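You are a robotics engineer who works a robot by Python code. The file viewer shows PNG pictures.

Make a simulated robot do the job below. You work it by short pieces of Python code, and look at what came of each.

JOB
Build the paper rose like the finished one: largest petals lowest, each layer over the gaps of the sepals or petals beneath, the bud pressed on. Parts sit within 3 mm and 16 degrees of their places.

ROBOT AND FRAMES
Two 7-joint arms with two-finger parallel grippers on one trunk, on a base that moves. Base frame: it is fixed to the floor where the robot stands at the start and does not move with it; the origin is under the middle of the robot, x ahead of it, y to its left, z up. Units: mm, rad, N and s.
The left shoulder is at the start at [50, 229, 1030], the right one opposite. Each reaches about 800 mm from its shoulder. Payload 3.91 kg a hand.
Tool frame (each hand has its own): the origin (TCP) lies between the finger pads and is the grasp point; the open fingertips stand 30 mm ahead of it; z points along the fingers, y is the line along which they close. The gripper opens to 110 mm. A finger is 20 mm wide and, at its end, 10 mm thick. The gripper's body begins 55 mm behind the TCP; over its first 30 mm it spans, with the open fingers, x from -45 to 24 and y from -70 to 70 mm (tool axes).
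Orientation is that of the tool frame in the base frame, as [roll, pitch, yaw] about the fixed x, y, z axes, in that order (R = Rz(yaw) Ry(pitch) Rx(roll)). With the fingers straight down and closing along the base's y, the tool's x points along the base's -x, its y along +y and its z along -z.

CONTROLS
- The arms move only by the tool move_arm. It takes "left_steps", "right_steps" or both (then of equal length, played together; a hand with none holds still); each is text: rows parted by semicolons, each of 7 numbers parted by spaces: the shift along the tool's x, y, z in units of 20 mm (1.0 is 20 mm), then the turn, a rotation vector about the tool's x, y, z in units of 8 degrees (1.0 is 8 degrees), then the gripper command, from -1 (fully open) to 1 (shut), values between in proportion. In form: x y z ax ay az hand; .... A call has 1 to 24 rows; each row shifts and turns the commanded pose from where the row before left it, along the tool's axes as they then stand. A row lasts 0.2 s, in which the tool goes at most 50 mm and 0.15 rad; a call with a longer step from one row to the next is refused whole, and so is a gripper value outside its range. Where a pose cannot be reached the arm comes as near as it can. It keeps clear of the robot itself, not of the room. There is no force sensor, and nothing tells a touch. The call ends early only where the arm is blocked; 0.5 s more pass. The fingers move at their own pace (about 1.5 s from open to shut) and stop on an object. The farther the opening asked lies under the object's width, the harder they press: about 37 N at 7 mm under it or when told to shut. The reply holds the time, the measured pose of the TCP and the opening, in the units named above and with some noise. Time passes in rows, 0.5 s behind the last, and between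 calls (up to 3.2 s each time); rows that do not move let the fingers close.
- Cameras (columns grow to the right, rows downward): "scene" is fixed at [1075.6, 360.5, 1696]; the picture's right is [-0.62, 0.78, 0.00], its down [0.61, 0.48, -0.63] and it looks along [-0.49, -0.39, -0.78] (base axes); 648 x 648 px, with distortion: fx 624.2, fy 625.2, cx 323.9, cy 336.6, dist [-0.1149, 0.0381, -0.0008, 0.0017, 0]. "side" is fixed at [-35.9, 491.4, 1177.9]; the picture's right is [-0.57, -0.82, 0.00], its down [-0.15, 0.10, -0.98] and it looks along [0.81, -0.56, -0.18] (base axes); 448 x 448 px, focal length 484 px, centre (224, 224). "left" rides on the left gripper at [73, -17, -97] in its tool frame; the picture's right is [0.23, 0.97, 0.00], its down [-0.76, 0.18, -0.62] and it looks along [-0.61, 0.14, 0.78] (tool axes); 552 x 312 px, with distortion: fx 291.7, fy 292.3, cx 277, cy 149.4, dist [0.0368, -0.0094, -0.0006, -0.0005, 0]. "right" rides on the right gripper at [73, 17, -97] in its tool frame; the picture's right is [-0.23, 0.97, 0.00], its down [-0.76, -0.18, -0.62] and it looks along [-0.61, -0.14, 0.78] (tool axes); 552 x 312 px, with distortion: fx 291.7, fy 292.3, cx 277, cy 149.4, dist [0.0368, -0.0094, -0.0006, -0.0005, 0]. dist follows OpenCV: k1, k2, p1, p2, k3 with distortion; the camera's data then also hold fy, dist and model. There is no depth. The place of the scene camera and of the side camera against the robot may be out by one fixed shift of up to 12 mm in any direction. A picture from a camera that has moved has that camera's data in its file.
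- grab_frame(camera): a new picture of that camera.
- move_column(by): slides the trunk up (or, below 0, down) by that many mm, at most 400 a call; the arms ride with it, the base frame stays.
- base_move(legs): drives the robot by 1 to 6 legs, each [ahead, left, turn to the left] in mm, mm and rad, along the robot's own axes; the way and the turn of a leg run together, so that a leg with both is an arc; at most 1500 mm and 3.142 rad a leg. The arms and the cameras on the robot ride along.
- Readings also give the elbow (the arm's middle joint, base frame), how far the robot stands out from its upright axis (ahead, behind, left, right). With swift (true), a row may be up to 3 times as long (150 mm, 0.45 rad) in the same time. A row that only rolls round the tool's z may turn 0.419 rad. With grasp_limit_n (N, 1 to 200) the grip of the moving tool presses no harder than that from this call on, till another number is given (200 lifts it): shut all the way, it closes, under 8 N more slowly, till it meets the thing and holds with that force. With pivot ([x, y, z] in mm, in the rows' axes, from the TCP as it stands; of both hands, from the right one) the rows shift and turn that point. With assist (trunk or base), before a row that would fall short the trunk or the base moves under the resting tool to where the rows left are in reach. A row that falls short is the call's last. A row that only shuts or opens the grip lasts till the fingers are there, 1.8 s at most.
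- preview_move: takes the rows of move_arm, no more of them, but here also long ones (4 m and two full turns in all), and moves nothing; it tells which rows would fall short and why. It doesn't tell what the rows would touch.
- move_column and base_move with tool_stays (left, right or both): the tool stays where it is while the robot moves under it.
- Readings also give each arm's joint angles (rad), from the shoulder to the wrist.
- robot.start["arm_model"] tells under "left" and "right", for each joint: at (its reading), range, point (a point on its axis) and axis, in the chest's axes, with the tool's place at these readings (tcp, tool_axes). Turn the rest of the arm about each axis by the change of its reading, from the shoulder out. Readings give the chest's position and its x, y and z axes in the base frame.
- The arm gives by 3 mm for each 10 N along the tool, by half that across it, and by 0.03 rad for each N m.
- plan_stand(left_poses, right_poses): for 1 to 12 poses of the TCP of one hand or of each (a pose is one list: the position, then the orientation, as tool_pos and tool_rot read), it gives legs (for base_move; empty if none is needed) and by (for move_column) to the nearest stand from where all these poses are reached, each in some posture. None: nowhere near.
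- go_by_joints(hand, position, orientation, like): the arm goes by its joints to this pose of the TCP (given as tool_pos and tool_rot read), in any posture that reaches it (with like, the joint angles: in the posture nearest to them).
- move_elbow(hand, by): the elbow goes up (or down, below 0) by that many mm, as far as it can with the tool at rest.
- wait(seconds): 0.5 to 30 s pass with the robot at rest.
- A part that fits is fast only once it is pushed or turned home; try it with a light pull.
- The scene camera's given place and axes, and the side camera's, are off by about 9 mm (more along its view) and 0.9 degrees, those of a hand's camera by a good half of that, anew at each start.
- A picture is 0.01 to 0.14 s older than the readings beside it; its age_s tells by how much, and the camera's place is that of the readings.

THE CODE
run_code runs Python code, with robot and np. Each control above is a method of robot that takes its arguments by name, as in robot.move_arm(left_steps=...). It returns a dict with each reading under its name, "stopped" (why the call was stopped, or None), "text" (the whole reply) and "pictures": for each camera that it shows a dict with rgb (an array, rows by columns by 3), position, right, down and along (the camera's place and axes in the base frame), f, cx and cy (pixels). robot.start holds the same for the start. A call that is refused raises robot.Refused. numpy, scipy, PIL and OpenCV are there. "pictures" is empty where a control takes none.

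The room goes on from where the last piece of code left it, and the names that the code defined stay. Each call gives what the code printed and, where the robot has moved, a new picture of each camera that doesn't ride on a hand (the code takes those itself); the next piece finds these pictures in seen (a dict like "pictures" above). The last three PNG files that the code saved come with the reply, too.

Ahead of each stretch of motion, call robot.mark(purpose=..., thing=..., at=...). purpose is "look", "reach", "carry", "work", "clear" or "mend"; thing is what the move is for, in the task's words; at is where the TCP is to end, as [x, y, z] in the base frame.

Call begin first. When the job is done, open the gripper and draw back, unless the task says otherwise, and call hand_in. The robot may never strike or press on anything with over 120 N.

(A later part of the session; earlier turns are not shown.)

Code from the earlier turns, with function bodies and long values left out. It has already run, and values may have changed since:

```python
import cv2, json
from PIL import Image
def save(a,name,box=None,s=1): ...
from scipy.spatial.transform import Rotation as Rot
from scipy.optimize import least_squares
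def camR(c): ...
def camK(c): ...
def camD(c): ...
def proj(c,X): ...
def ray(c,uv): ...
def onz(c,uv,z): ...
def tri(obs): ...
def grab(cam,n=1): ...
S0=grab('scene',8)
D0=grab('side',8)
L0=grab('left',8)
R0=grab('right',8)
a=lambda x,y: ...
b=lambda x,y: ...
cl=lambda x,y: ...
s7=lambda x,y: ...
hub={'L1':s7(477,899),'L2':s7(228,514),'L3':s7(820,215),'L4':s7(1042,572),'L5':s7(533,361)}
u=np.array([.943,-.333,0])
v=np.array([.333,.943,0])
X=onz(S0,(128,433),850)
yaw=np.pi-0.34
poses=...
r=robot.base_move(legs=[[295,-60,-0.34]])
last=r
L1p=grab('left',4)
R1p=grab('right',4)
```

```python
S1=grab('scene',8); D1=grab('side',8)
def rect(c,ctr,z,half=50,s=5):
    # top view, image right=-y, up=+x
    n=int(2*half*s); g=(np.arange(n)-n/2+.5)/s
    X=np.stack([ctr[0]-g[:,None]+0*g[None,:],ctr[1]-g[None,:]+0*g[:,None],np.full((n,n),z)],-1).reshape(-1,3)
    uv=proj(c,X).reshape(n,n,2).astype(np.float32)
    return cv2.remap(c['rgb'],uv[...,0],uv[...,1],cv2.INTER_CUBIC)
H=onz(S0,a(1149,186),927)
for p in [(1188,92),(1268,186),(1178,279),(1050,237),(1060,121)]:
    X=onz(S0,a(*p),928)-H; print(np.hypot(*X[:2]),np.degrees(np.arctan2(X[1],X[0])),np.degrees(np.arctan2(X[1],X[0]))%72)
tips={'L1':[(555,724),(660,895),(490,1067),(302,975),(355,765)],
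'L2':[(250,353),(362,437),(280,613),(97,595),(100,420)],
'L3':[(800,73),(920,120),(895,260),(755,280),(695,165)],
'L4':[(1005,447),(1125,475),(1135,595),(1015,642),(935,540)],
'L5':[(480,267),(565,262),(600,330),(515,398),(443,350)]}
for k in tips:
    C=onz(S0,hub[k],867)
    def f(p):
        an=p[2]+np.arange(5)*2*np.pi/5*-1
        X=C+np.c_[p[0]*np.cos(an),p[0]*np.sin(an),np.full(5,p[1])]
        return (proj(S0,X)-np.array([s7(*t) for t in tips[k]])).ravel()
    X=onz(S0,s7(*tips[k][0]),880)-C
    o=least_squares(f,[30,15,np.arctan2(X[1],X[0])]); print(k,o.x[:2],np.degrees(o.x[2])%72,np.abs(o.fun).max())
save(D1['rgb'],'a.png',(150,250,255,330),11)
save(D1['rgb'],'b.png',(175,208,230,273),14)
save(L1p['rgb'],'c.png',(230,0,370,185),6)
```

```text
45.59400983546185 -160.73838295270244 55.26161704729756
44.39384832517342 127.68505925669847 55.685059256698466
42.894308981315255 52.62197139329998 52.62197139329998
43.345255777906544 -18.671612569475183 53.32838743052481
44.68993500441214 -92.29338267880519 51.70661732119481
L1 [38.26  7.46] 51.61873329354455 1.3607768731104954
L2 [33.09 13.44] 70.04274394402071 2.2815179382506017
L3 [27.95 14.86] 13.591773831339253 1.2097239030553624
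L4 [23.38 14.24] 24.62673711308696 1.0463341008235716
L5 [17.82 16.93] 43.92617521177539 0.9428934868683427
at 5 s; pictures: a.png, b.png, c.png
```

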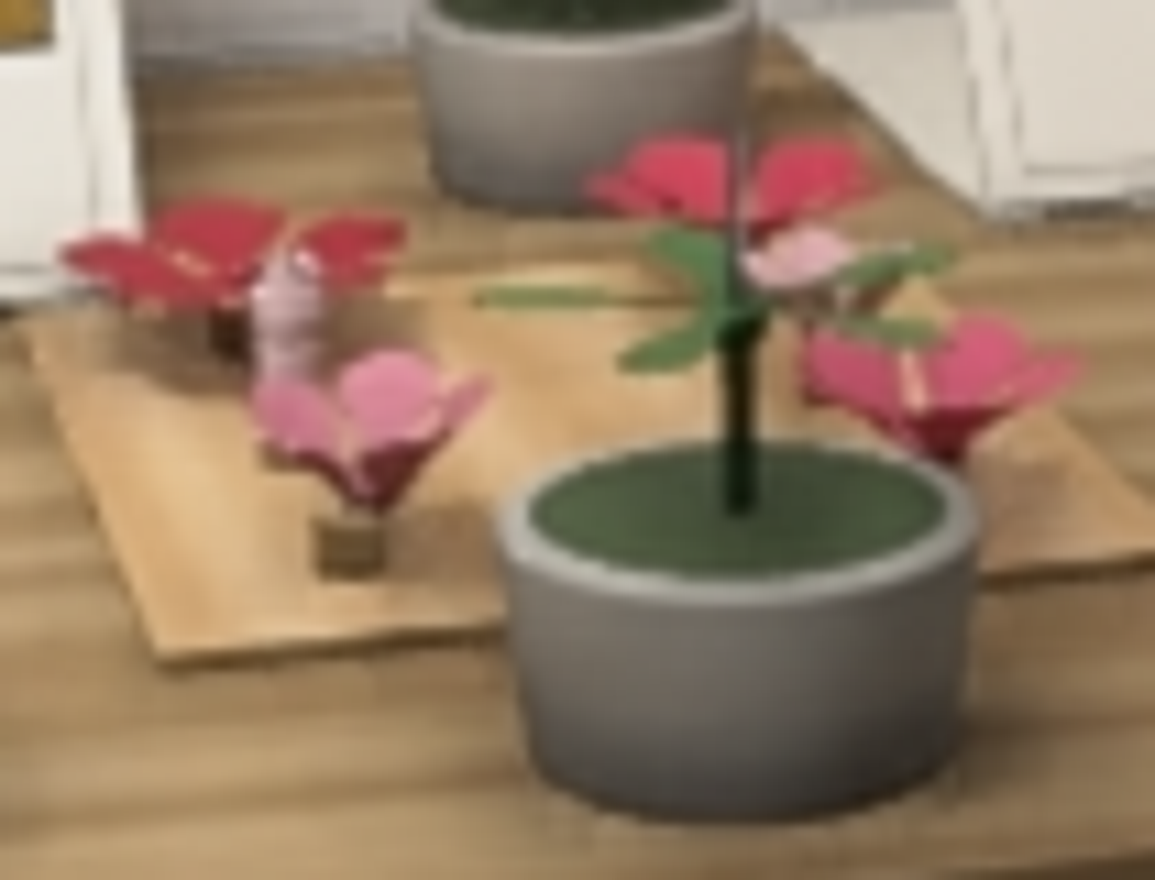

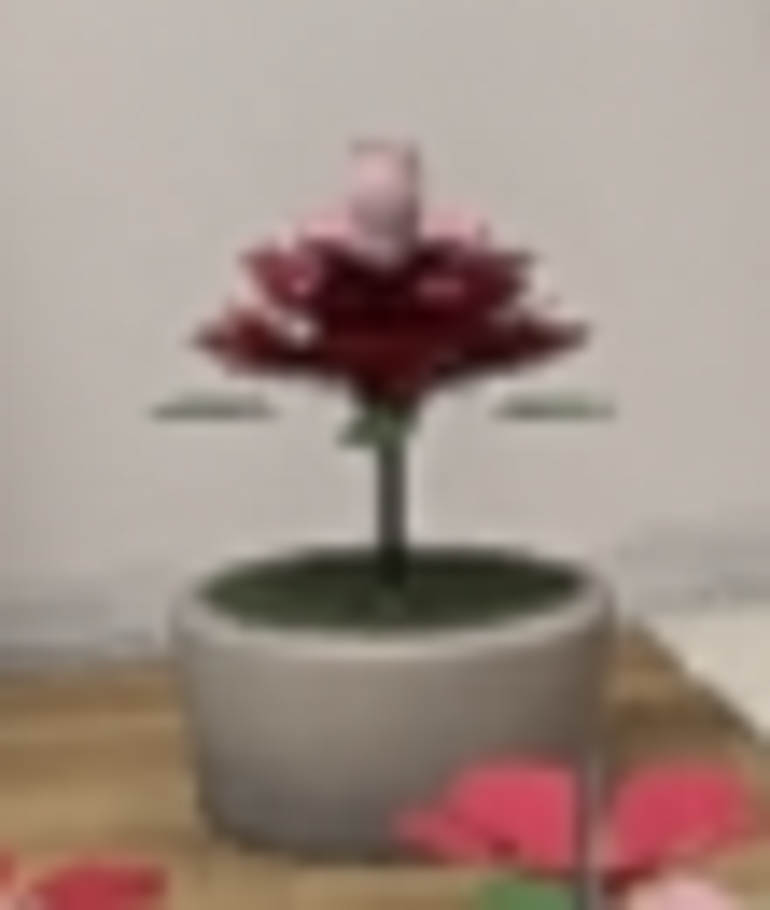

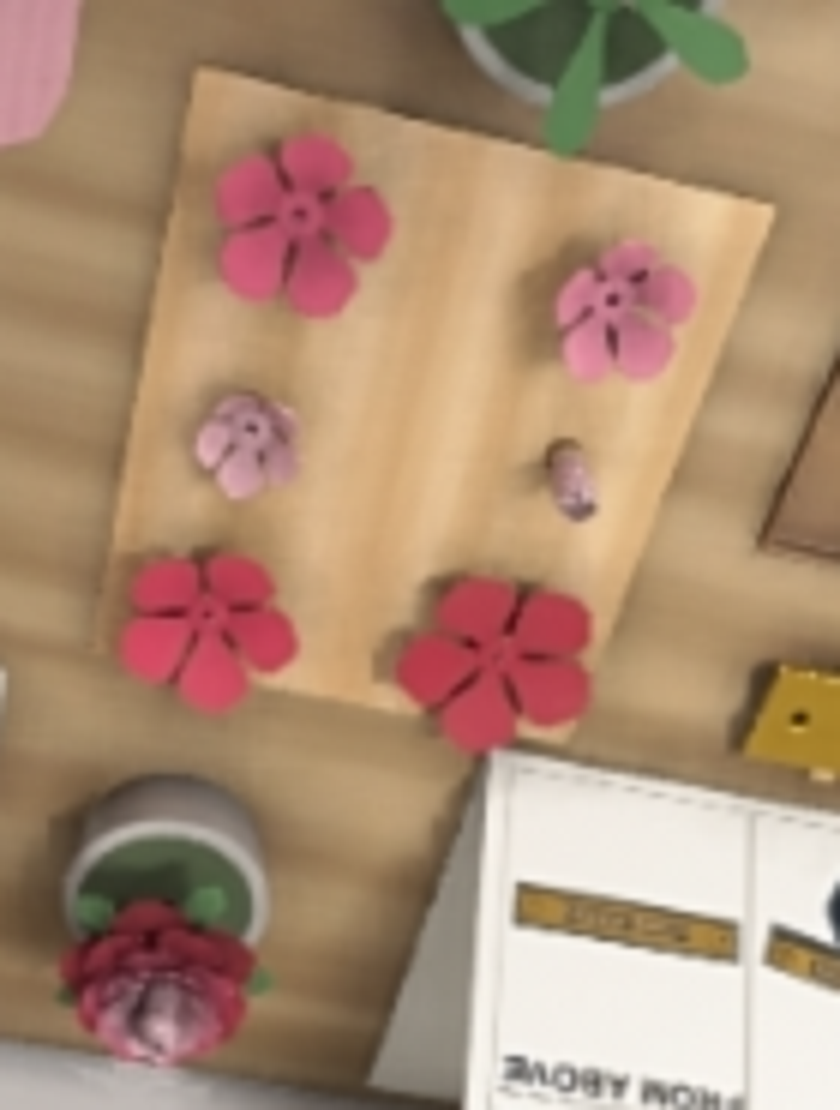

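```python
from scipy.interpolate import CubicSpline, PchipInterpolator
def Rphi(phi,tilt=None):
    p=np.radians(phi); y=np.array([np.cos(p),np.sin(p),0]); z=np.array([0,0,-1.]); return np.c_[np.cross(y,z),y,z]
def rdR(r,h='left'): return Rot.from_euler('xyz',r[h+'_tool_rot']).as_matrix()
def rdp(r,h='left'): return np.array(r[h+'_tool_pos'],float)
def g_of(w): return float(np.clip(1-2*w/110.,-1,1))
cmd={'p':rdp(last),'R':rdR(last),'g':-1.0}
def mkrows(pts,R1=None,g1=None,n=None,vmax=40,gspan=(0,1),rspan=(0,1),ease=True):
    pts=np.array([cmd['p']]+[np.array(q,float) for q in pts]); R0=cmd['R']; R1=R0 if R1 is None else R1
    g0=cmd['g']; g1=g0 if g1 is None else g1
    d=np.r_[0,np.cumsum(np.maximum(np.linalg.norm(np.diff(pts,axis=0),axis=1),1e-6))]
    f=PchipInterpolator(d/d[-1],pts)
    rv=Rot.from_matrix(R0.T@R1).as_rotvec()
    if n is None: n=int(max(2,np.ceil(1.4*d[-1]/vmax),np.ceil(1.45*np.linalg.norm(rv)/.14/(rspan[1]-rspan[0]))))
    rows=[];p=pts[0];R=R0
    for i in range(1,n+1):
        t=i/n; s=(0.3*t+0.7*(3*t*t-2*t**3)) if ease else t
        pn=f(s); Rn=R0@Rot.from_rotvec(rv*np.clip((s-rspan[0])/(rspan[1]-rspan[0]),0,1)).as_matrix()
        g=g0+(g1-g0)*np.clip((t-gspan[0])/(gspan[1]-gspan[0]),0,1)
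        rows.append(np.r_[R.T@(pn-p)/20,Rot.from_matrix(R.T@Rn).as_rotvec()/np.radians(8),g]); p=pn;R=Rn
    return rows,p,R,g1
def txt(rows): return '; '.join(' '.join('%.5f'%x for x in r) for r in rows)
LOG=[]
def report(r):
    e=rdp(r)-cmd['p']; er=np.degrees(Rot.from_matrix(rdR(r)@cmd['R'].T).as_rotvec())
    print('t',r['clock'],'stopped',r['stopped'],'pos',rdp(r),'err',e,'roterr',er,'w',r['left_grip_width'],'q',r['left_joint angles'],'elb',r['left_elbow'])
def go(pts,R1=None,g1=None,preview=False,kw={},**k):
    global last
    rows,p,R,g=mkrows(pts,R1,g1,**k)
    if preview: print(robot.preview_move(left_steps=txt(rows))['text']); return
    r=robot.move_arm(left_steps=txt(rows),**kw); cmd.update(p=p,R=R,g=g); last=r; report(r)
    if r['stopped']: print(r['text'])
    return r
V={}
def view(name,n=4):
    c=grab('left',n); c['tp']=rdp(last); c['tR']=rdR(last); c['cp']=cmd['p'].copy(); c['cR']=cmd['R'].copy(); c['w']=last['left_grip_width']; V[name]=c; return c
i1=robot.grab_frame(camera='left'); i2=robot.grab_frame(camera='left')
print(np.std(i1['pictures']['left']['rgb'].astype(float)-i2['pictures']['left']['rgb']),i1['pictures']['left']['position'],i2['pictures']['left']['position'],i1['text'])
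view('v0')
go([[620,10,1130],[640,28,1040],[700,25,1005],[850,5,970],[889,0,905]],Rphi(52),preview=True,n=24)
go([[615,5,1090]],Rphi(67),preview=True)
```

```text
1.4031679015403045 [ 550.8  -43.1 1427.3] [ 550.8  -43.1 1427.3] taken
every row is in reach
every row is in reach
at 5 s; pictures: scene, side
```

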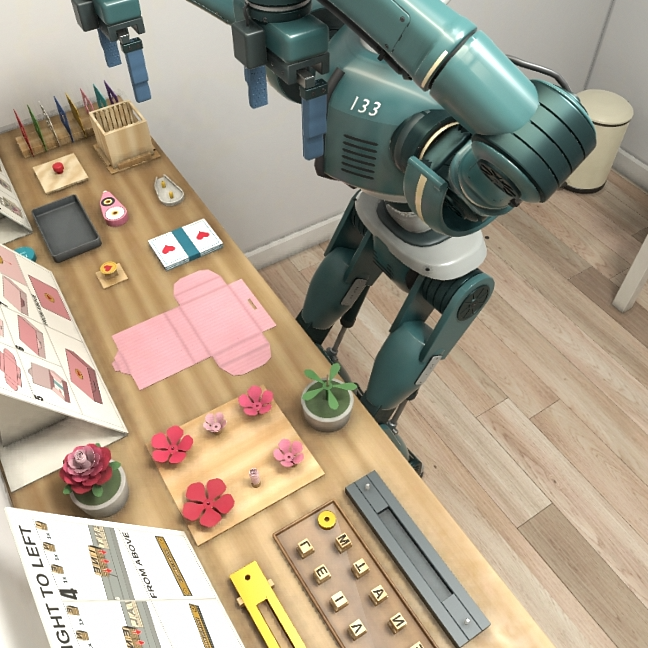

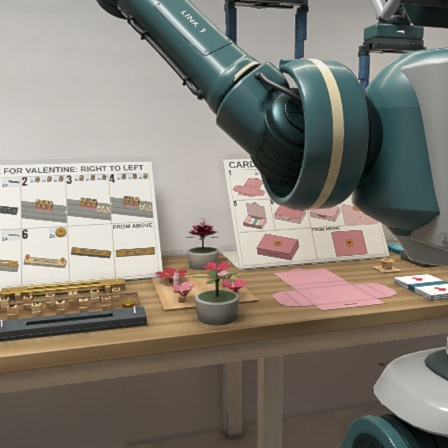

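```python
robot.mark(purpose='reach',thing='largest petal layer',at=[889,0,905])
go([[630,0,1075]],Rphi(69))
c=view('v1'); save(c['rgb'],'a.png',s=2.5); print(c['position'],c['tR'].T@(c['position']-c['tp']))
```

```text
t 7.1 stopped None pos [ 630.2    2.7 1074.2] err [ 0.2  2.7 -0.8] roterr [0.05 0.04 0.17] w 109.9 q [2.189, 1.11, -1.841, 2.382, -1.178, 1.578, -1.93] elb [610.9, 301.5, 1256.1]
[ 555.8   12.  1171.1] [ 72.94 -17.71 -96.84]
at 7 s; pictures: scene, side, a.png
```

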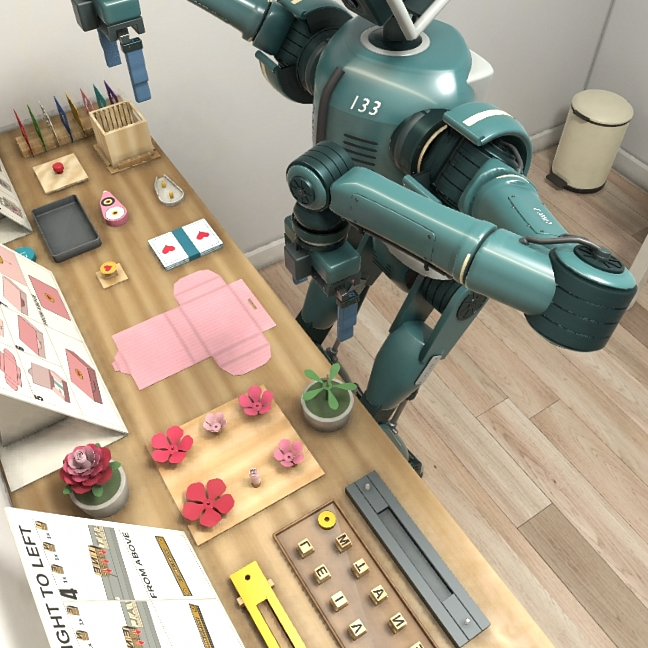

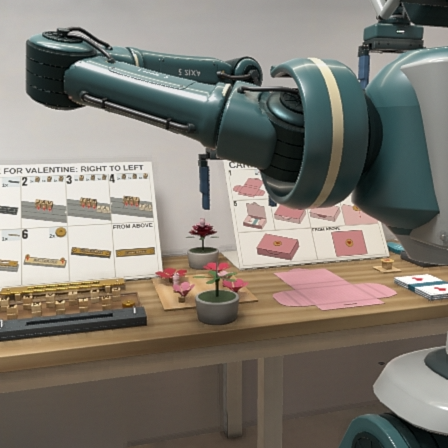

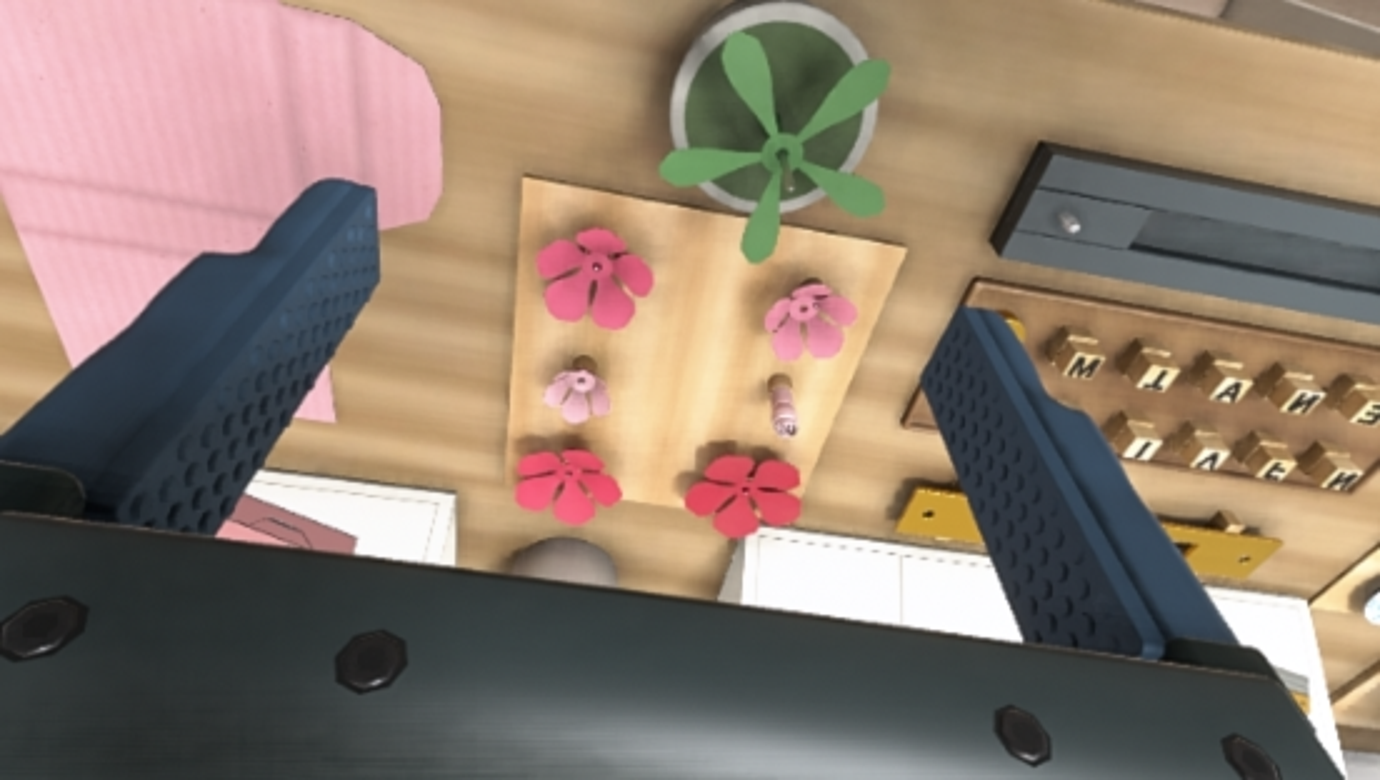

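```python
go([[642,14,1030],[668,22,1008]],Rphi(66))
c=view('v2'); save(c['rgb'],'a.png',s=2.5); print(c['position'],c['tR'].T@(c['position']-c['tp']),c['cR'].T@(c['position']-c['cp']))
q=proj(c,[657,31,940])[0]; save(c['rgb'],'b.png',(int(q[0])-40,max(0,int(q[1])-40),int(q[0])+40,max(0,int(q[1])-40)+80),12); print(q)
for k in V: print(k,V[k]['cR'].T@(V[k]['position']-V[k]['cp']),(camR(V[k])@V[k]['cR']).ravel()*1000)
```

```text
t 8.2 stopped None pos [ 668.    23.8 1009.3] err [0.  1.8 1.3] roterr [-0.09  0.16  0.19] w 109.9 q [2.054, 1.197, -1.983, 2.33, -1.412, 1.485, -2.129] elb [607.8, 317.5, 1224.8]
[ 595.1   37.9 1105.7] [ 72.58 -16.78 -96.21] [ 73.06 -15.13 -97.7 ]
[285.8   55.55]
v0 [ 74.26 -14.82 -96.93] [ 228.14  973.63   -1.74 -763.55  177.8  -620.79 -604.11  142.96  783.97]
v1 [ 73.57 -15.39 -96.1 ] [ 229.61  973.28    0.3  -761.29  179.79 -622.99 -606.4   142.82  782.23]
v2 [ 73.06 -15.13 -97.7 ] [ 230.89  972.98    2.48 -763.43  182.74 -619.5  -603.21  141.14  785.  ]
at 8 s; pictures: scene, side, a.png, b.png
```

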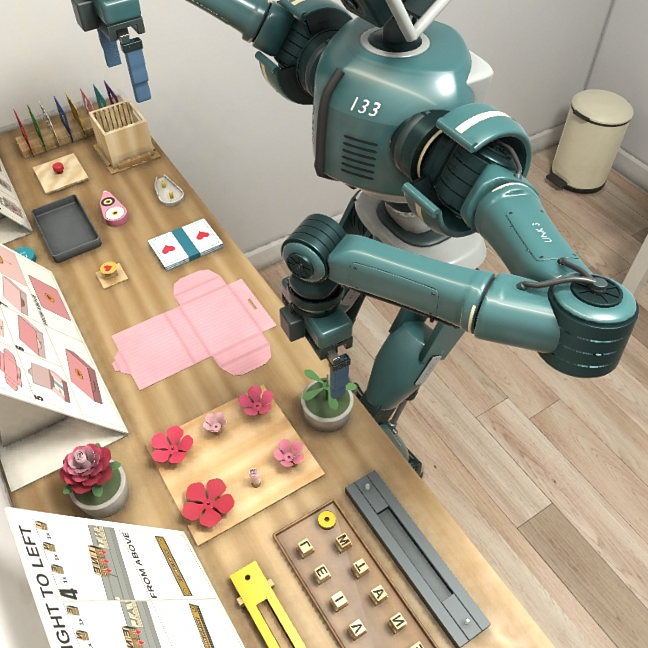

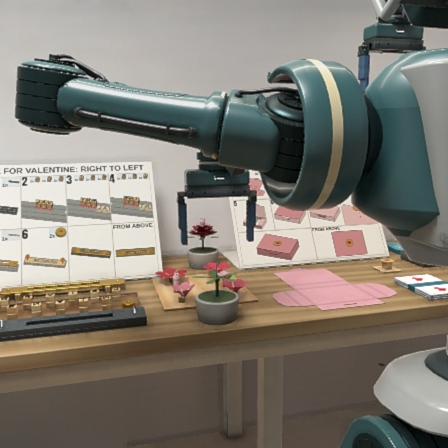

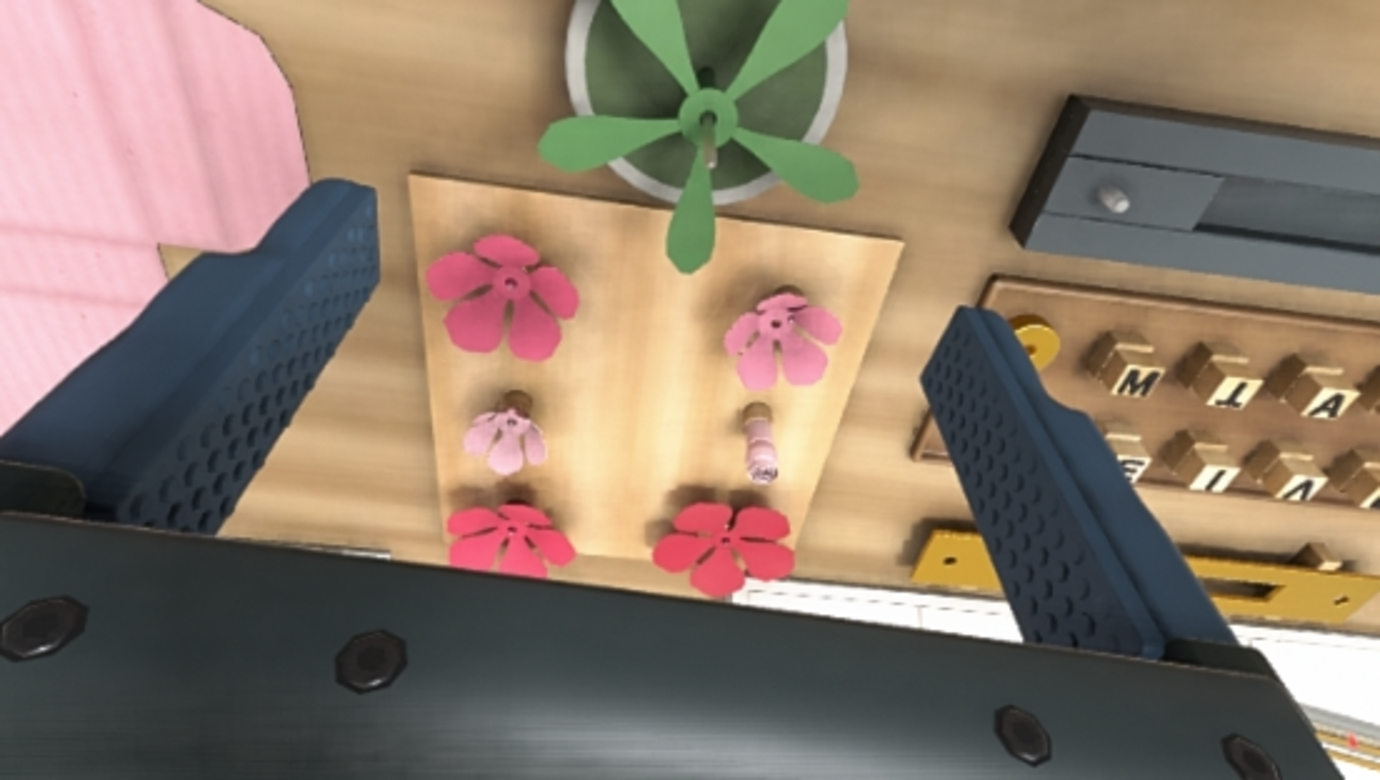

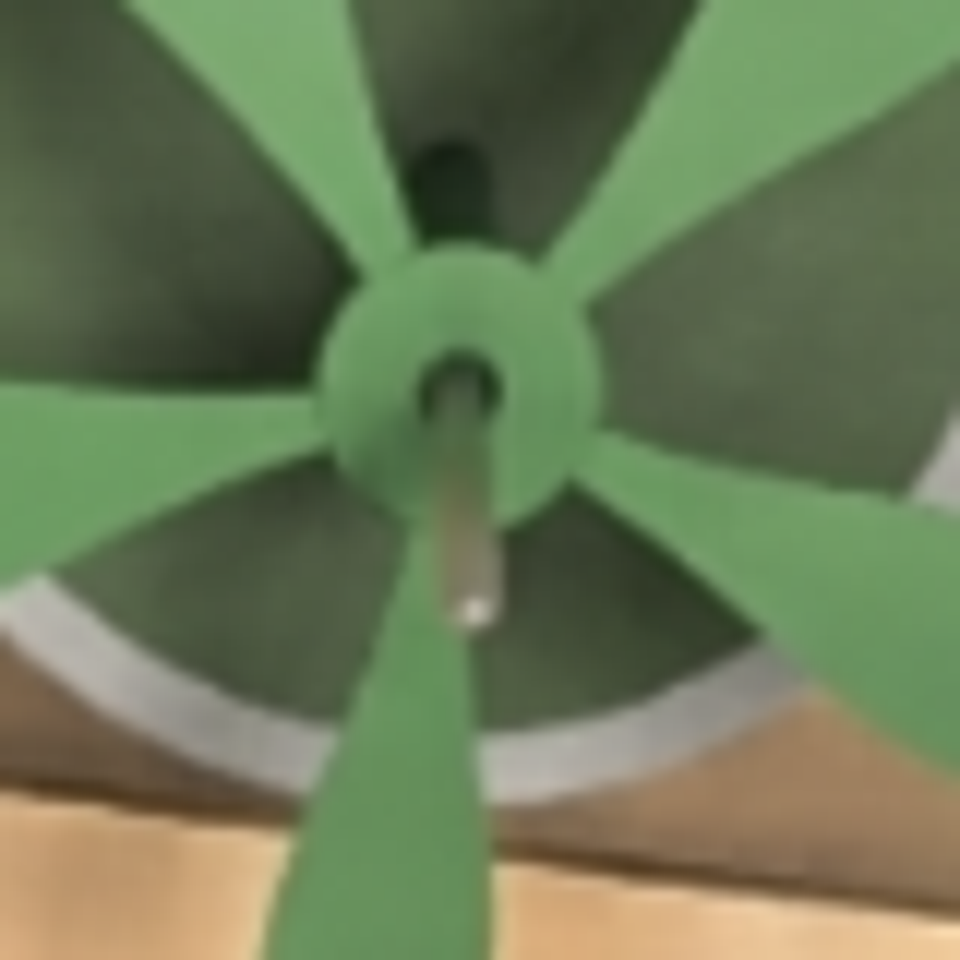

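```python
go([[730,16,1000],[805,8,975]],Rphi(57))
c=view('v3'); save(c['rgb'],'a.png',s=2.5); print(c['position'],c['cR'].T@(c['position']-c['cp']))
go([[850,3,962],[887,-1,945]],Rphi(51.6),g1=g_of(96))
c=view('v4'); save(c['rgb'],'b.png',s=2.5); print(c['position'],c['cR'].T@(c['position']-c['cp']))
```

```text
t 9.7 stopped None pos [805.6  10.1 975.1] err [0.6 2.1 0.1] roterr [ 0.12 -0.08  0.02] w 109.9 q [1.888, 0.977, -2.009, 1.792, -1.435, 1.368, -2.615] elb [652.6, 261.5, 1224.3]
[ 734.4   35.1 1072.4] [ 73.97 -15.72 -97.4 ]
t 11.0 stopped None pos [885.9   0.8 946.3] err [-1.1  1.8  1.3] roterr [-0.    0.15  0.15] w 96.2 q [1.745, 0.799, -1.969, 1.386, -1.396, 1.33, -2.93] elb [685.8, 213.3, 1204.7]
[ 818.6   33.2 1042.4] [ 74.85 -15.68 -97.4 ]
at 11 s; pictures: scene, side, a.png, b.png
```

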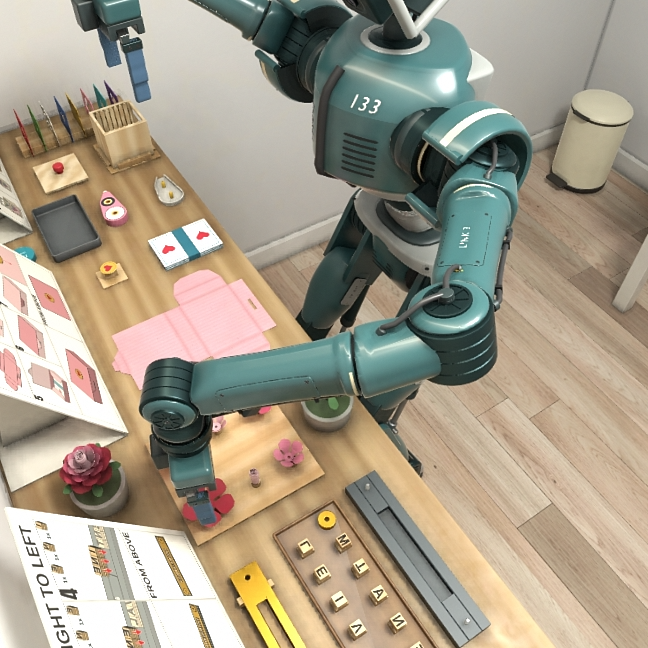

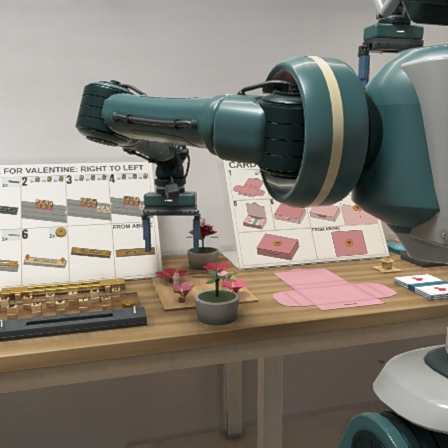

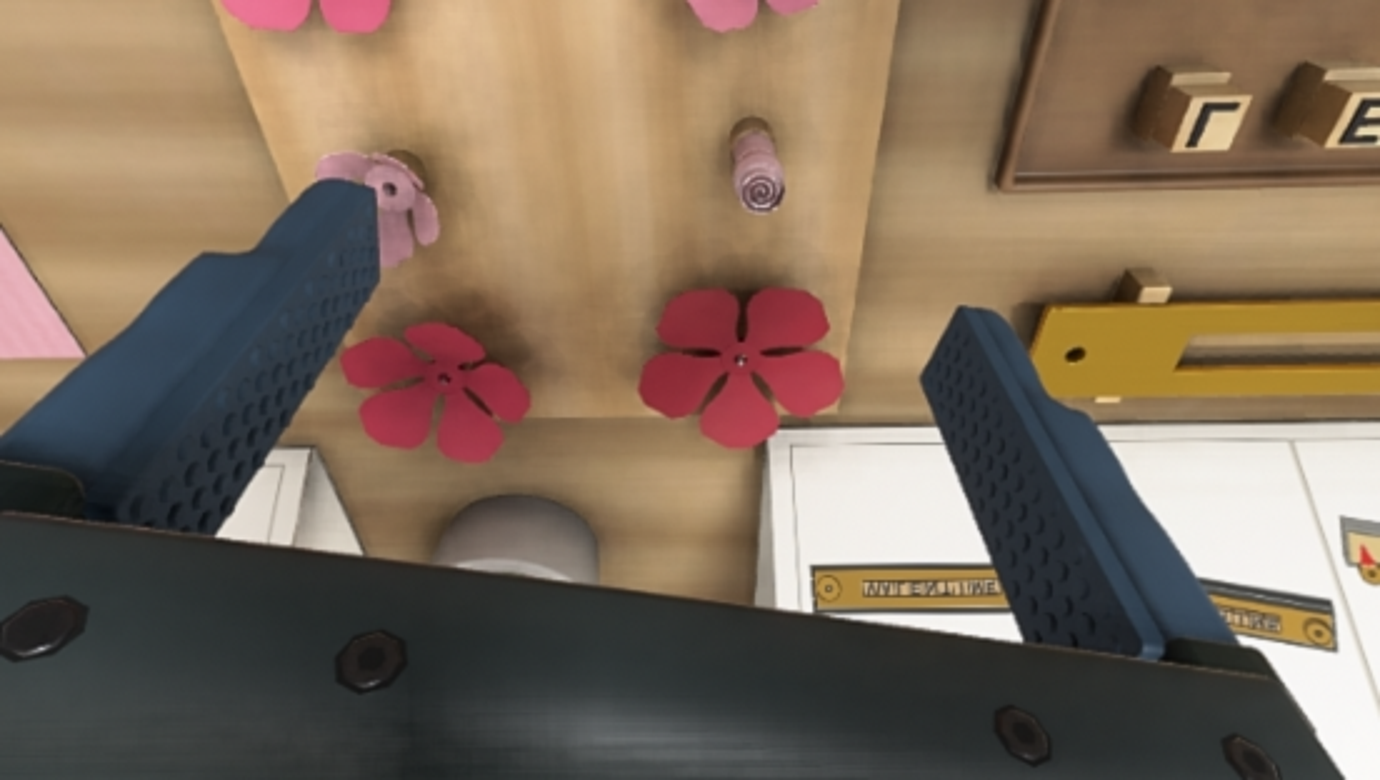

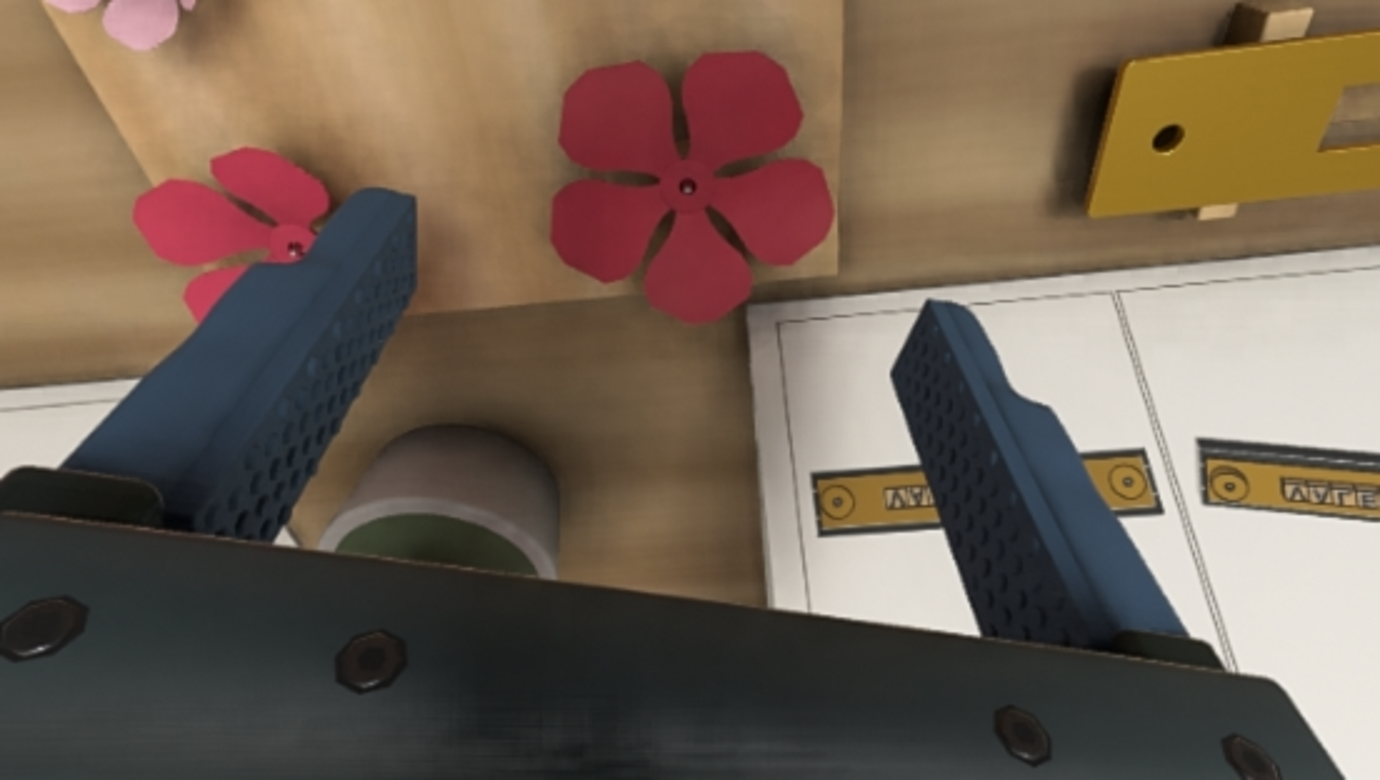

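```python
V['v4']['rgb']=grab('left',12)['rgb']
save(np.clip(V['v4']['rgb']*1.4,0,255),'a.png',(212,12,342,137),9)
save(np.clip(V['v3']['rgb']*1.3,0,255),'b.png',(248,108,348,188),11)
save(np.clip(V['v3']['rgb']*1.3,0,255),'c.png',(118,50,228,190),8)
```

```text
at 11 s; pictures: a.png, b.png, c.png
```

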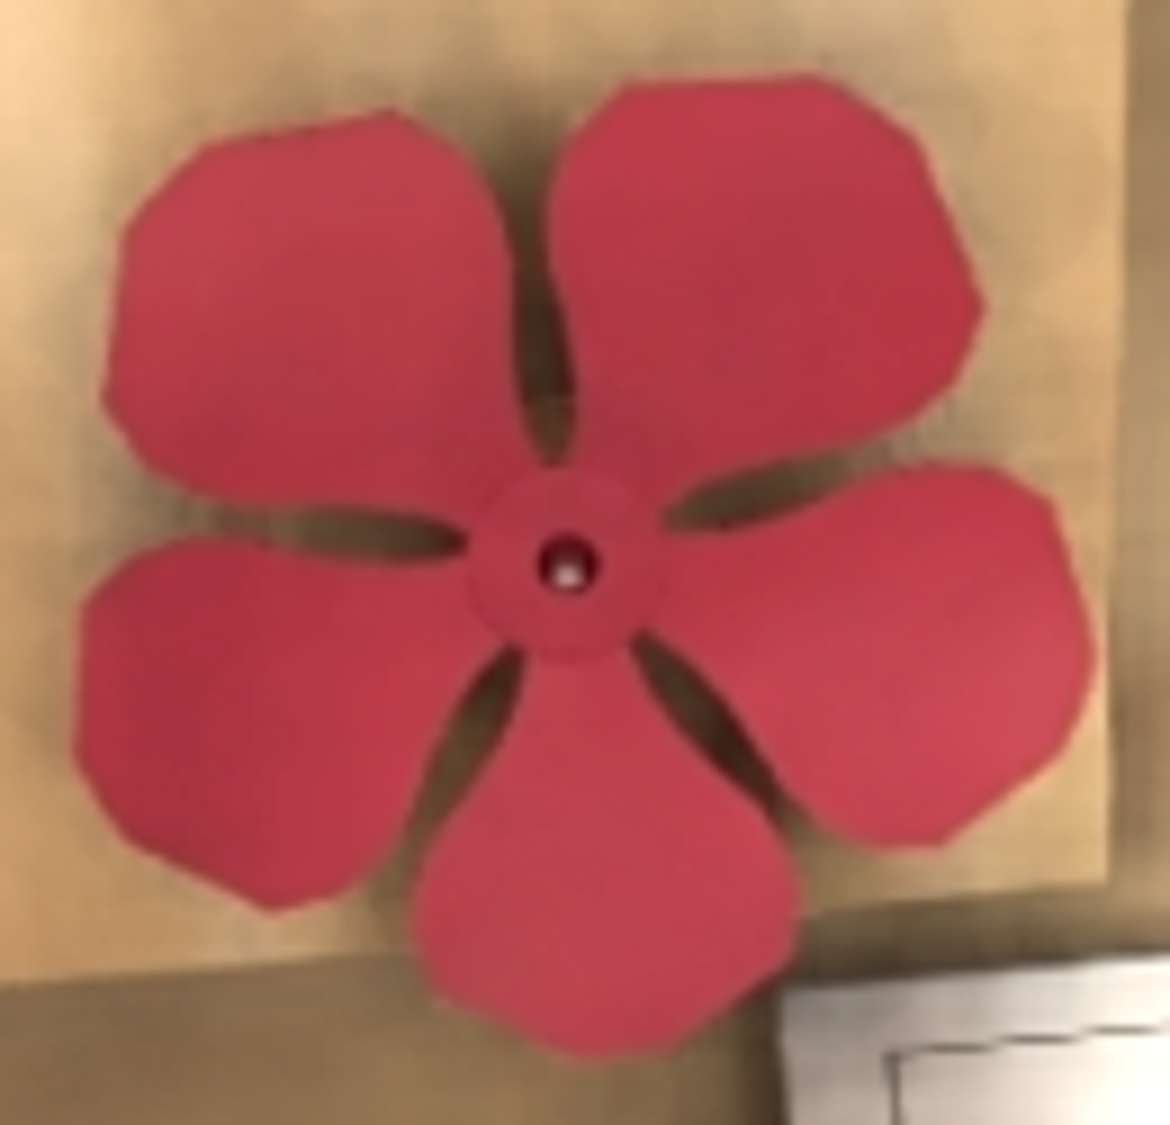

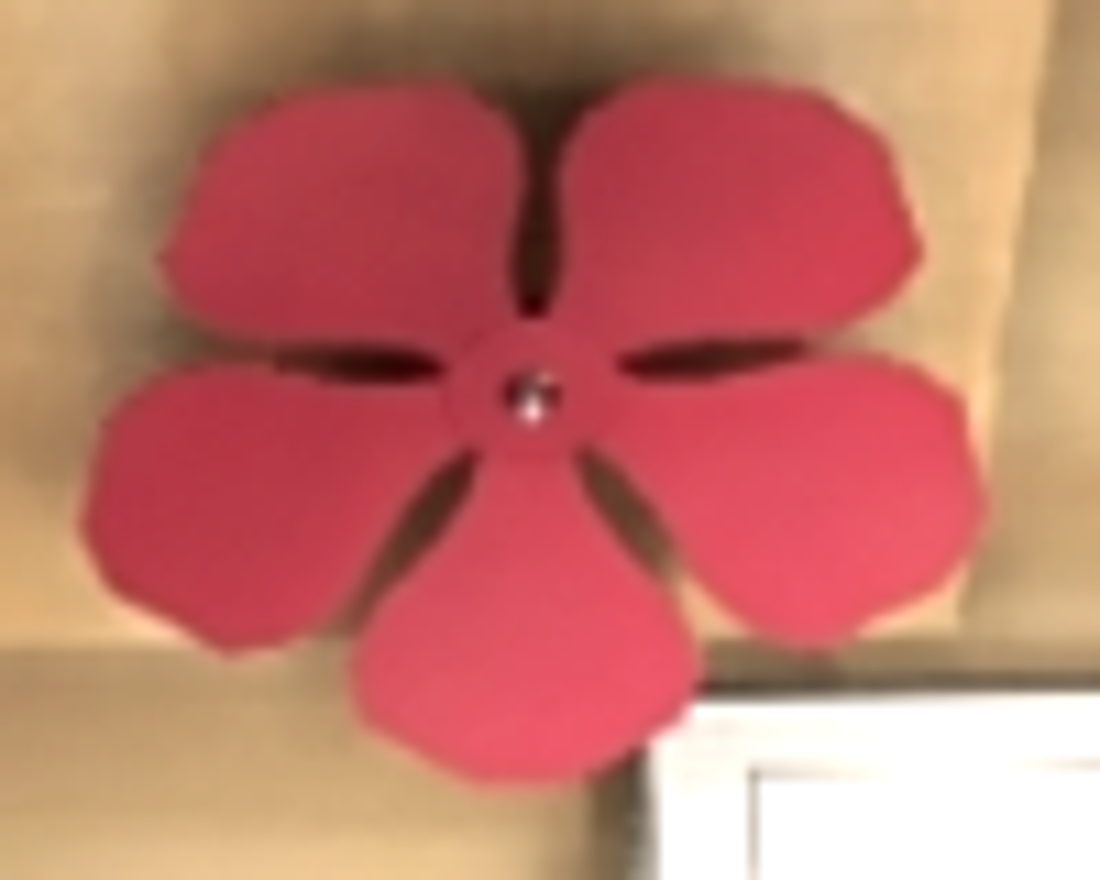

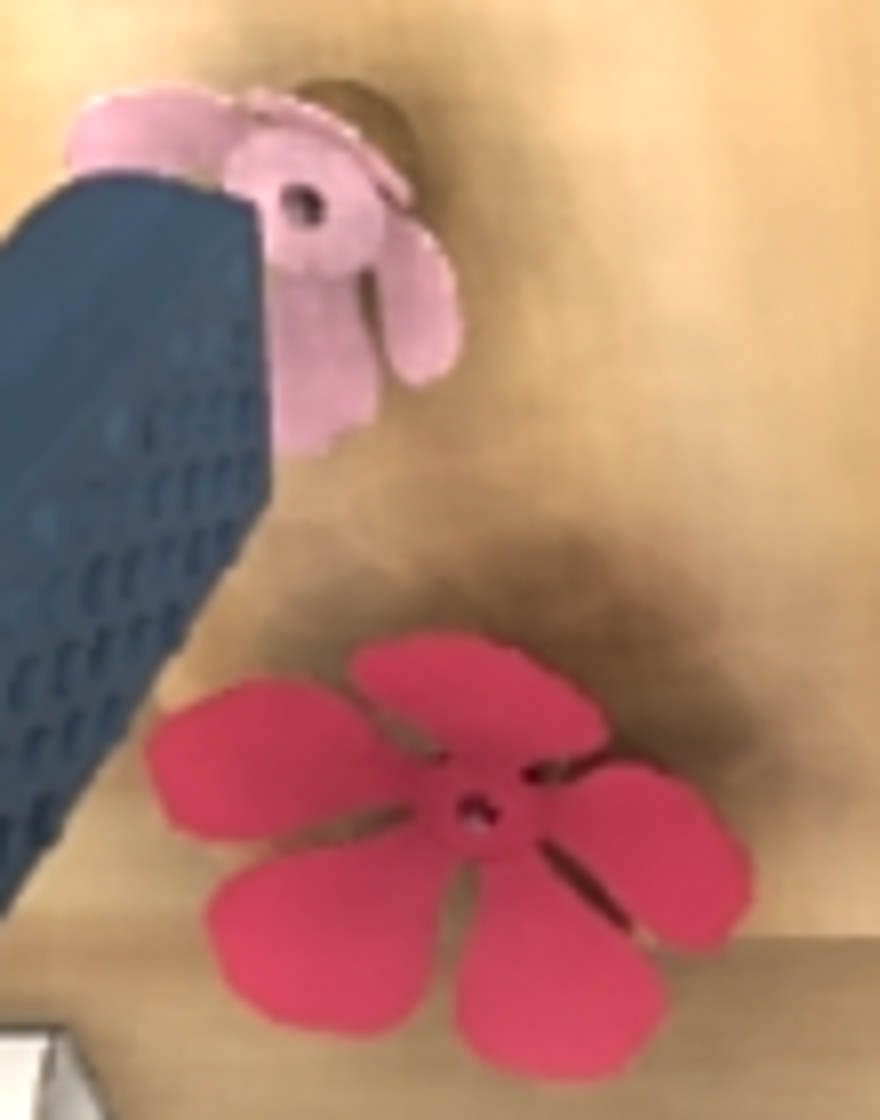

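```python
h=lambda x,y:np.array([(x+.5)/2.5-.5,(y+.5)/2.5-.5])
OB={'v1':dict(c2=(523,175),c1=(907,247),L3=(597,267),L4=(806,309),L5=(580,384),L2=(570,473),L1=(746,490),sep=(783,153),pin=(790,188),bud=(787,429),yh=(929,513),yh2=(1245,560),e2=(456,492)),
'v2':dict(c2=(409,173),c1=(904,241),L3=(510,283),L4=(776,323),L5=(510,427),L2=(513,530),L1=(726,540),sep=(709,118),pin=(711,162),bud=(763,471),yh=(949,561),yh2=(1341,600)),
'v3':dict(L5=(390,189),L2=(444,379),L1=(741,360),bud=(761,191),yh=(1075,354),c3=(838,412),ef=(791,445),e2=(314,447)),
'v4':dict(L1=(688,187),L2=(294,249),yh=(1168,138),c3=(837,273),ef=(777,322))}
OB={k:{n:h(*p) for n,p in d.items()} for k,d in OB.items()}
c6=lambda x,y:np.array([230+(x+.5)/6-.5,(y+.5)/6-.5])
OB['v0']=dict(c2=c6(197,68),c1=c6(775,207),L3=c6(299,213),L4=c6(613,299),L5=c6(251,428),L2=c6(208,613),L1=c6(497,657),yh=c6(799,717),bud=c6(579,505),c3=c6(567,742))
from PIL import ImageDraw
def montage(items,name,r=9,s=9,cols=8):
    W=2*r*s; rows=(len(items)+cols-1)//cols; M=Image.new('RGB',(cols*(W+2),rows*(W+2)))
    for i,(im,p,lab) in enumerate(items):
        g=(np.arange(W)-W/2+.5)/s; mx,my=np.meshgrid(p[0]+g,p[1]+g)
        t=Image.fromarray(cv2.remap(im,mx.astype(np.float32),my.astype(np.float32),cv2.INTER_CUBIC)); d=ImageDraw.Draw(t)
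        d.line([W/2-4,W/2,W/2+4,W/2],fill='cyan'); d.line([W/2,W/2-4,W/2,W/2+4],fill='cyan'); d.text((2,2),lab,fill='blue')
        M.paste(t,((i%cols)*(W+2),(i//cols)*(W+2)))
    M.save(name)
FT={'v2':[np.array([149.8,74.6]),np.array([151.4,111.9]),np.array([383.8,121.8]),np.array([367.4,151.3])],'v4':[h(416,196),h(416,288),h(928,298),h(890,374)]}
items=[(V[k]['rgb'],p,k+n) for k in OB for n,p in OB[k].items()]+[(V[k]['rgb'],p,k+'f%d'%i) for k in FT for i,p in enumerate(FT[k])]
montage(items,'a.png')
```

```text
at 11 s; pictures: a.png
```

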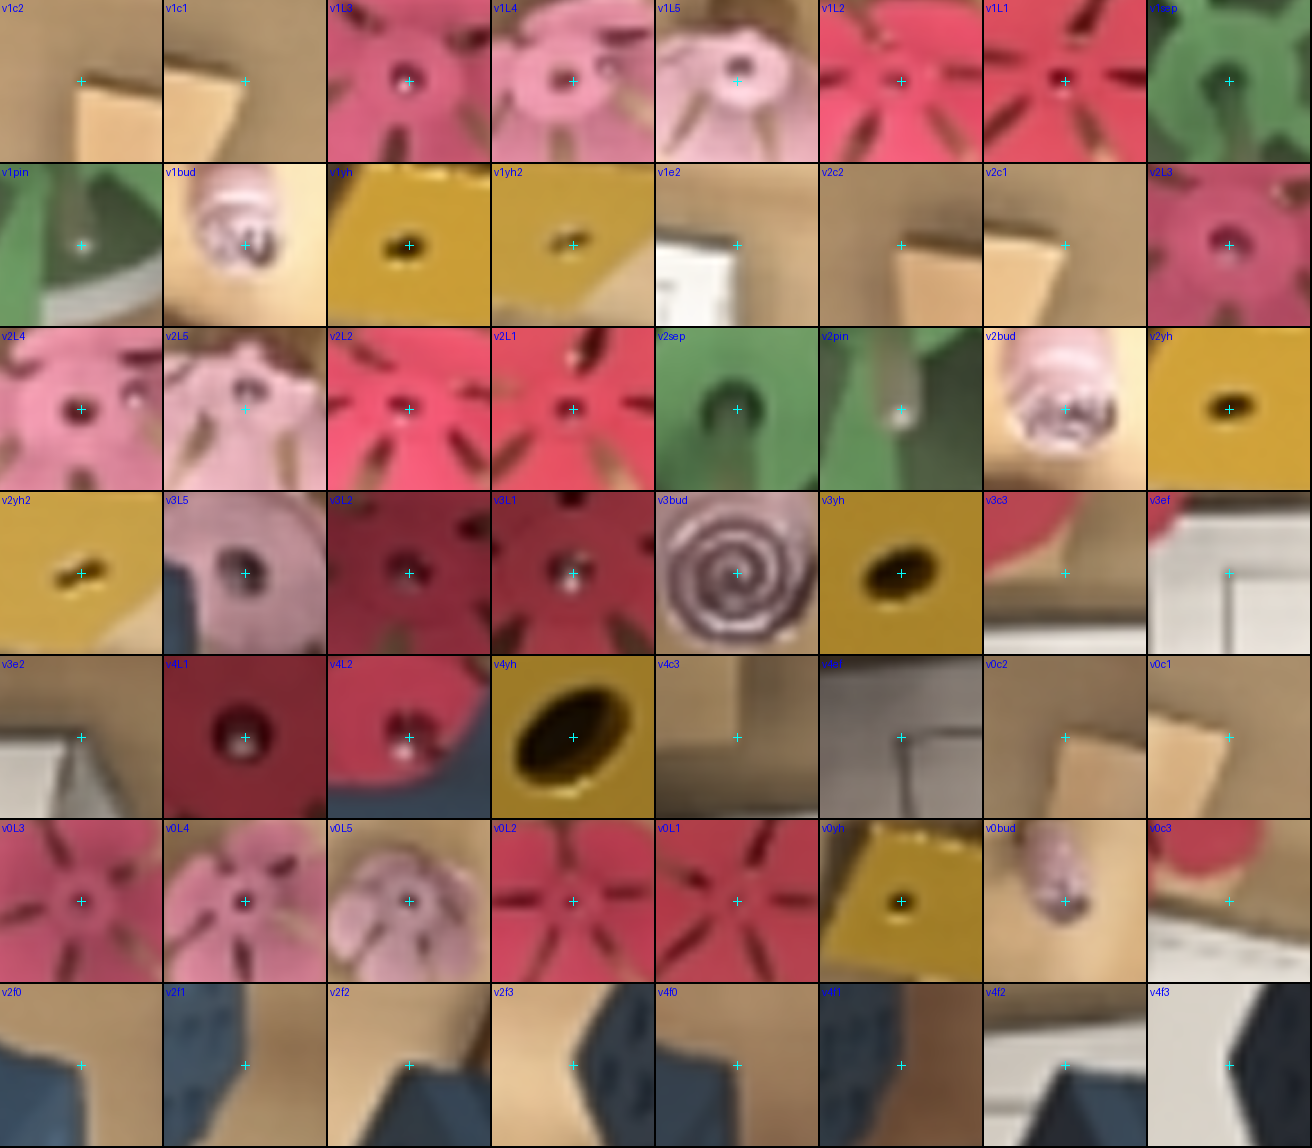

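```python
cor={'v1':dict(c2=(-3,6),c1=(0,3),L3=(-2,-2),L4=(-9,-1),L5=(3,-13),L2=(-4,-2),L1=(-2,-2),sep=(-3,1),pin=(-1,-7),bud=(-5,-5),yh=(-4,1),yh2=(-3,-3)),
'v2':dict(c2=(-4,2),c1=(1,2),L3=(1,-1),L4=(-1,1),L5=(4,-18),L2=(-4,-1),L1=(-2,0),sep=(-4,0),pin=(-2,-1),bud=(-1,3),yh=(1,-2),yh2=(-1,1)),
'v3':dict(L5=(-5,0),L2=(-3,-1),L1=(-2,-1),bud=(-2,4),yh=(-1,1),c3=(-5,0),ef=(0,1)),
'v4':dict(L1=(-3,-3),L2=(3,-3),yh=(0,-1),c3=(2,1),ef=(0,2)),
'v0':dict(c2=(-2,-1),c1=(1,-1),L3=(-2,0),L4=(-2,0),L5=(-1,0),L2=(-2,0),L1=(-1,0),yh=(0,1),bud=(1,2))}
OB2={k:{n:OB[k][n]+np.array(d)/9 for n,d in cor[k].items()} for k in cor}
Rc0=np.mean([camR(V[k])@V[k]['tR'] for k in V],0); U,_,Vt=np.linalg.svd(Rc0); Rc0=U@Vt; tc0=np.array([73.3,-17.,-97.])
def mkcam(p,R,tc,Rc,base=None):
    M=Rc@R.T; c=dict(base if base is not None else V['v1']); c.update(position=p+R@tc,right=M[0],down=M[1],along=M[2]); return c
rv=lambda x:Rot.from_rotvec(x).as_matrix()
names=sorted({n for k in OB2 for n in OB2[k]}); vs=['v0','v1','v2','v3','v4']
X0={n:tri([(V[k],OB2[k][n]) for k in OB2 if n in OB2[k]])[0] for n in names}
off=np.mean([V[k]['tp']-V[k]['cp'] for k in vs[1:]]+[V[k]['position']-V[k]['cR']@tc0-V[k]['cp'] for k in vs],0); print('off',off)
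def fpts(w): return np.array([[10,-w/2,30],[-10,-w/2,30],[10,w/2,30],[-10,w/2,30.]])
def res(x,useF=True,ret=False):
    tc=tc0+x[:3]; Rc=rv(x[3:6])@Rc0; o=[x[:3]/4,x[3:6]/.008]; X=x[6+6*len(vs):].reshape(-1,3); cams={}
    for i,k in enumerate(vs):
        d=x[6+6*i:12+6*i]; c=mkcam(V[k]['cp']+off+d[:3],rv(d[3:])@V[k]['cR'],tc,Rc); cams[k]=c
        o+=[d[:3]/.4,d[3:]/.0015]
        ns=list(OB2[k]); o.append(((proj(c,X[[names.index(n) for n in ns]])-np.array([OB2[k][n] for n in ns]))/.25).ravel())
    ct=mkcam(np.zeros(3),np.eye(3),tc,Rc)
    fr=np.array([proj(ct,fpts(V[k]['w']))-np.array(FT[k]) for k in FT])
    if useF: o.append(fr.ravel()/.7)
    if ret: return tc,Rc,cams,dict(zip(names,X)),fr
    return np.concatenate(o)
for useF in (False,True):
    x0=np.r_[np.zeros(6+6*len(vs)),np.concatenate([X0[n] for n in names])]
    o=least_squares(res,x0,args=(useF,),loss='soft_l1',x_scale='jac'); tc,Rc,cams,XP,fr=res(o.x,ret=True)
    sd=np.sqrt(np.diag(np.linalg.inv(o.jac.T@o.jac)))
    print('cost',o.cost,len(o.fun),'tc',tc,sd[:3],'rot',np.degrees(o.x[3:6]),np.degrees(sd[3:6])); print(fr.reshape(2,-1)); print(o.x[6:36].reshape(5,6)*[1,1,1,57,57,57])
    for n in names: print(n,XP[n])
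```

```text
off [0.06 1.94 0.27]
cost 14.4748970522108 126 tc [ 73.48 -18.02 -96.96] [3.54 3.53 4.  ] rot [-0.32 -0.06 -0.2 ] [0.14 0.18 0.26]
[[14.81 -5.75 13.61 -5.07  4.59 -6.15  4.22 -5.02]
 [14.15 -5.9  13.24 -5.31  4.85 -5.83  4.18 -5.24]]
[[ 0.02  0.04  0.03  0.01 -0.01  0.01]
 [-0.41 -0.02  0.03 -0.01 -0.02 -0.03]
 [ 0.28 -0.14 -0.17 -0.01  0.09  0.04]
 [ 0.62  0.21  0.21  0.07 -0.07 -0.05]
 [-0.45 -0.06 -0.09 -0.03  0.03  0.03]]
L1 [888.36  -2.18 863.84]
L2 [ 859.21 -106.07  863.75]
L3 [723.26 -58.36 863.33]
L4 [760.49  39.13 864.62]
L5 [790.68 -82.04 863.68]
bud [819.13  24.36 887.16]
c1 [742.71  92.94 849.08]
c2 [681.22 -85.69 846.74]
c3 [940.45  23.88 846.55]
ef [943.11   2.25 855.95]
pin [656.81  29.41 948.36]
sep [655.79  29.49 923.29]
yh [930.03 110.73 860.95]
yh2 [1003.83  319.43  861.32]
cost 21.507999925175255 142 tc [ 73.95 -13.59 -90.38] [0.35 0.34 0.37] rot [-0.23  0.02 -0.36] [0.12 0.11 0.16]
[[-0.1  -0.95  0.17  0.83  0.25 -0.68 -0.26  1.1 ]
 [ 0.08 -1.04  0.49  0.62 -0.02 -0.38 -0.76  0.88]]
[[-0.02 -0.01  0.07 -0.   -0.01  0.  ]
 [-0.32 -0.    0.02 -0.01 -0.02 -0.02]
 [ 0.42 -0.08 -0.23 -0.    0.09  0.05]
 [ 0.52  0.19  0.19  0.07 -0.07 -0.05]
 [-0.65 -0.08 -0.06 -0.03  0.04  0.03]]
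L1 [890.85   1.22 857.  ]
L2 [ 861.34 -102.84  856.84]
L3 [725.15 -54.59 856.3 ]
L4 [762.94  43.01 857.4 ]
L5 [792.7  -78.54 856.69]
bud [821.51  28.02 880.28]
c1 [745.43  97.1  841.53]
c2 [682.9  -81.79 839.76]
c3 [943.15  27.19 839.78]
ef [945.74   5.5  849.2 ]
pin [658.69  33.53 941.39]
sep [657.71  33.62 916.27]
yh [932.93 114.25 854.22]
yh2 [1007.46  323.22  854.83]
at 11 s; pictures: none, as the robot has not moved
```

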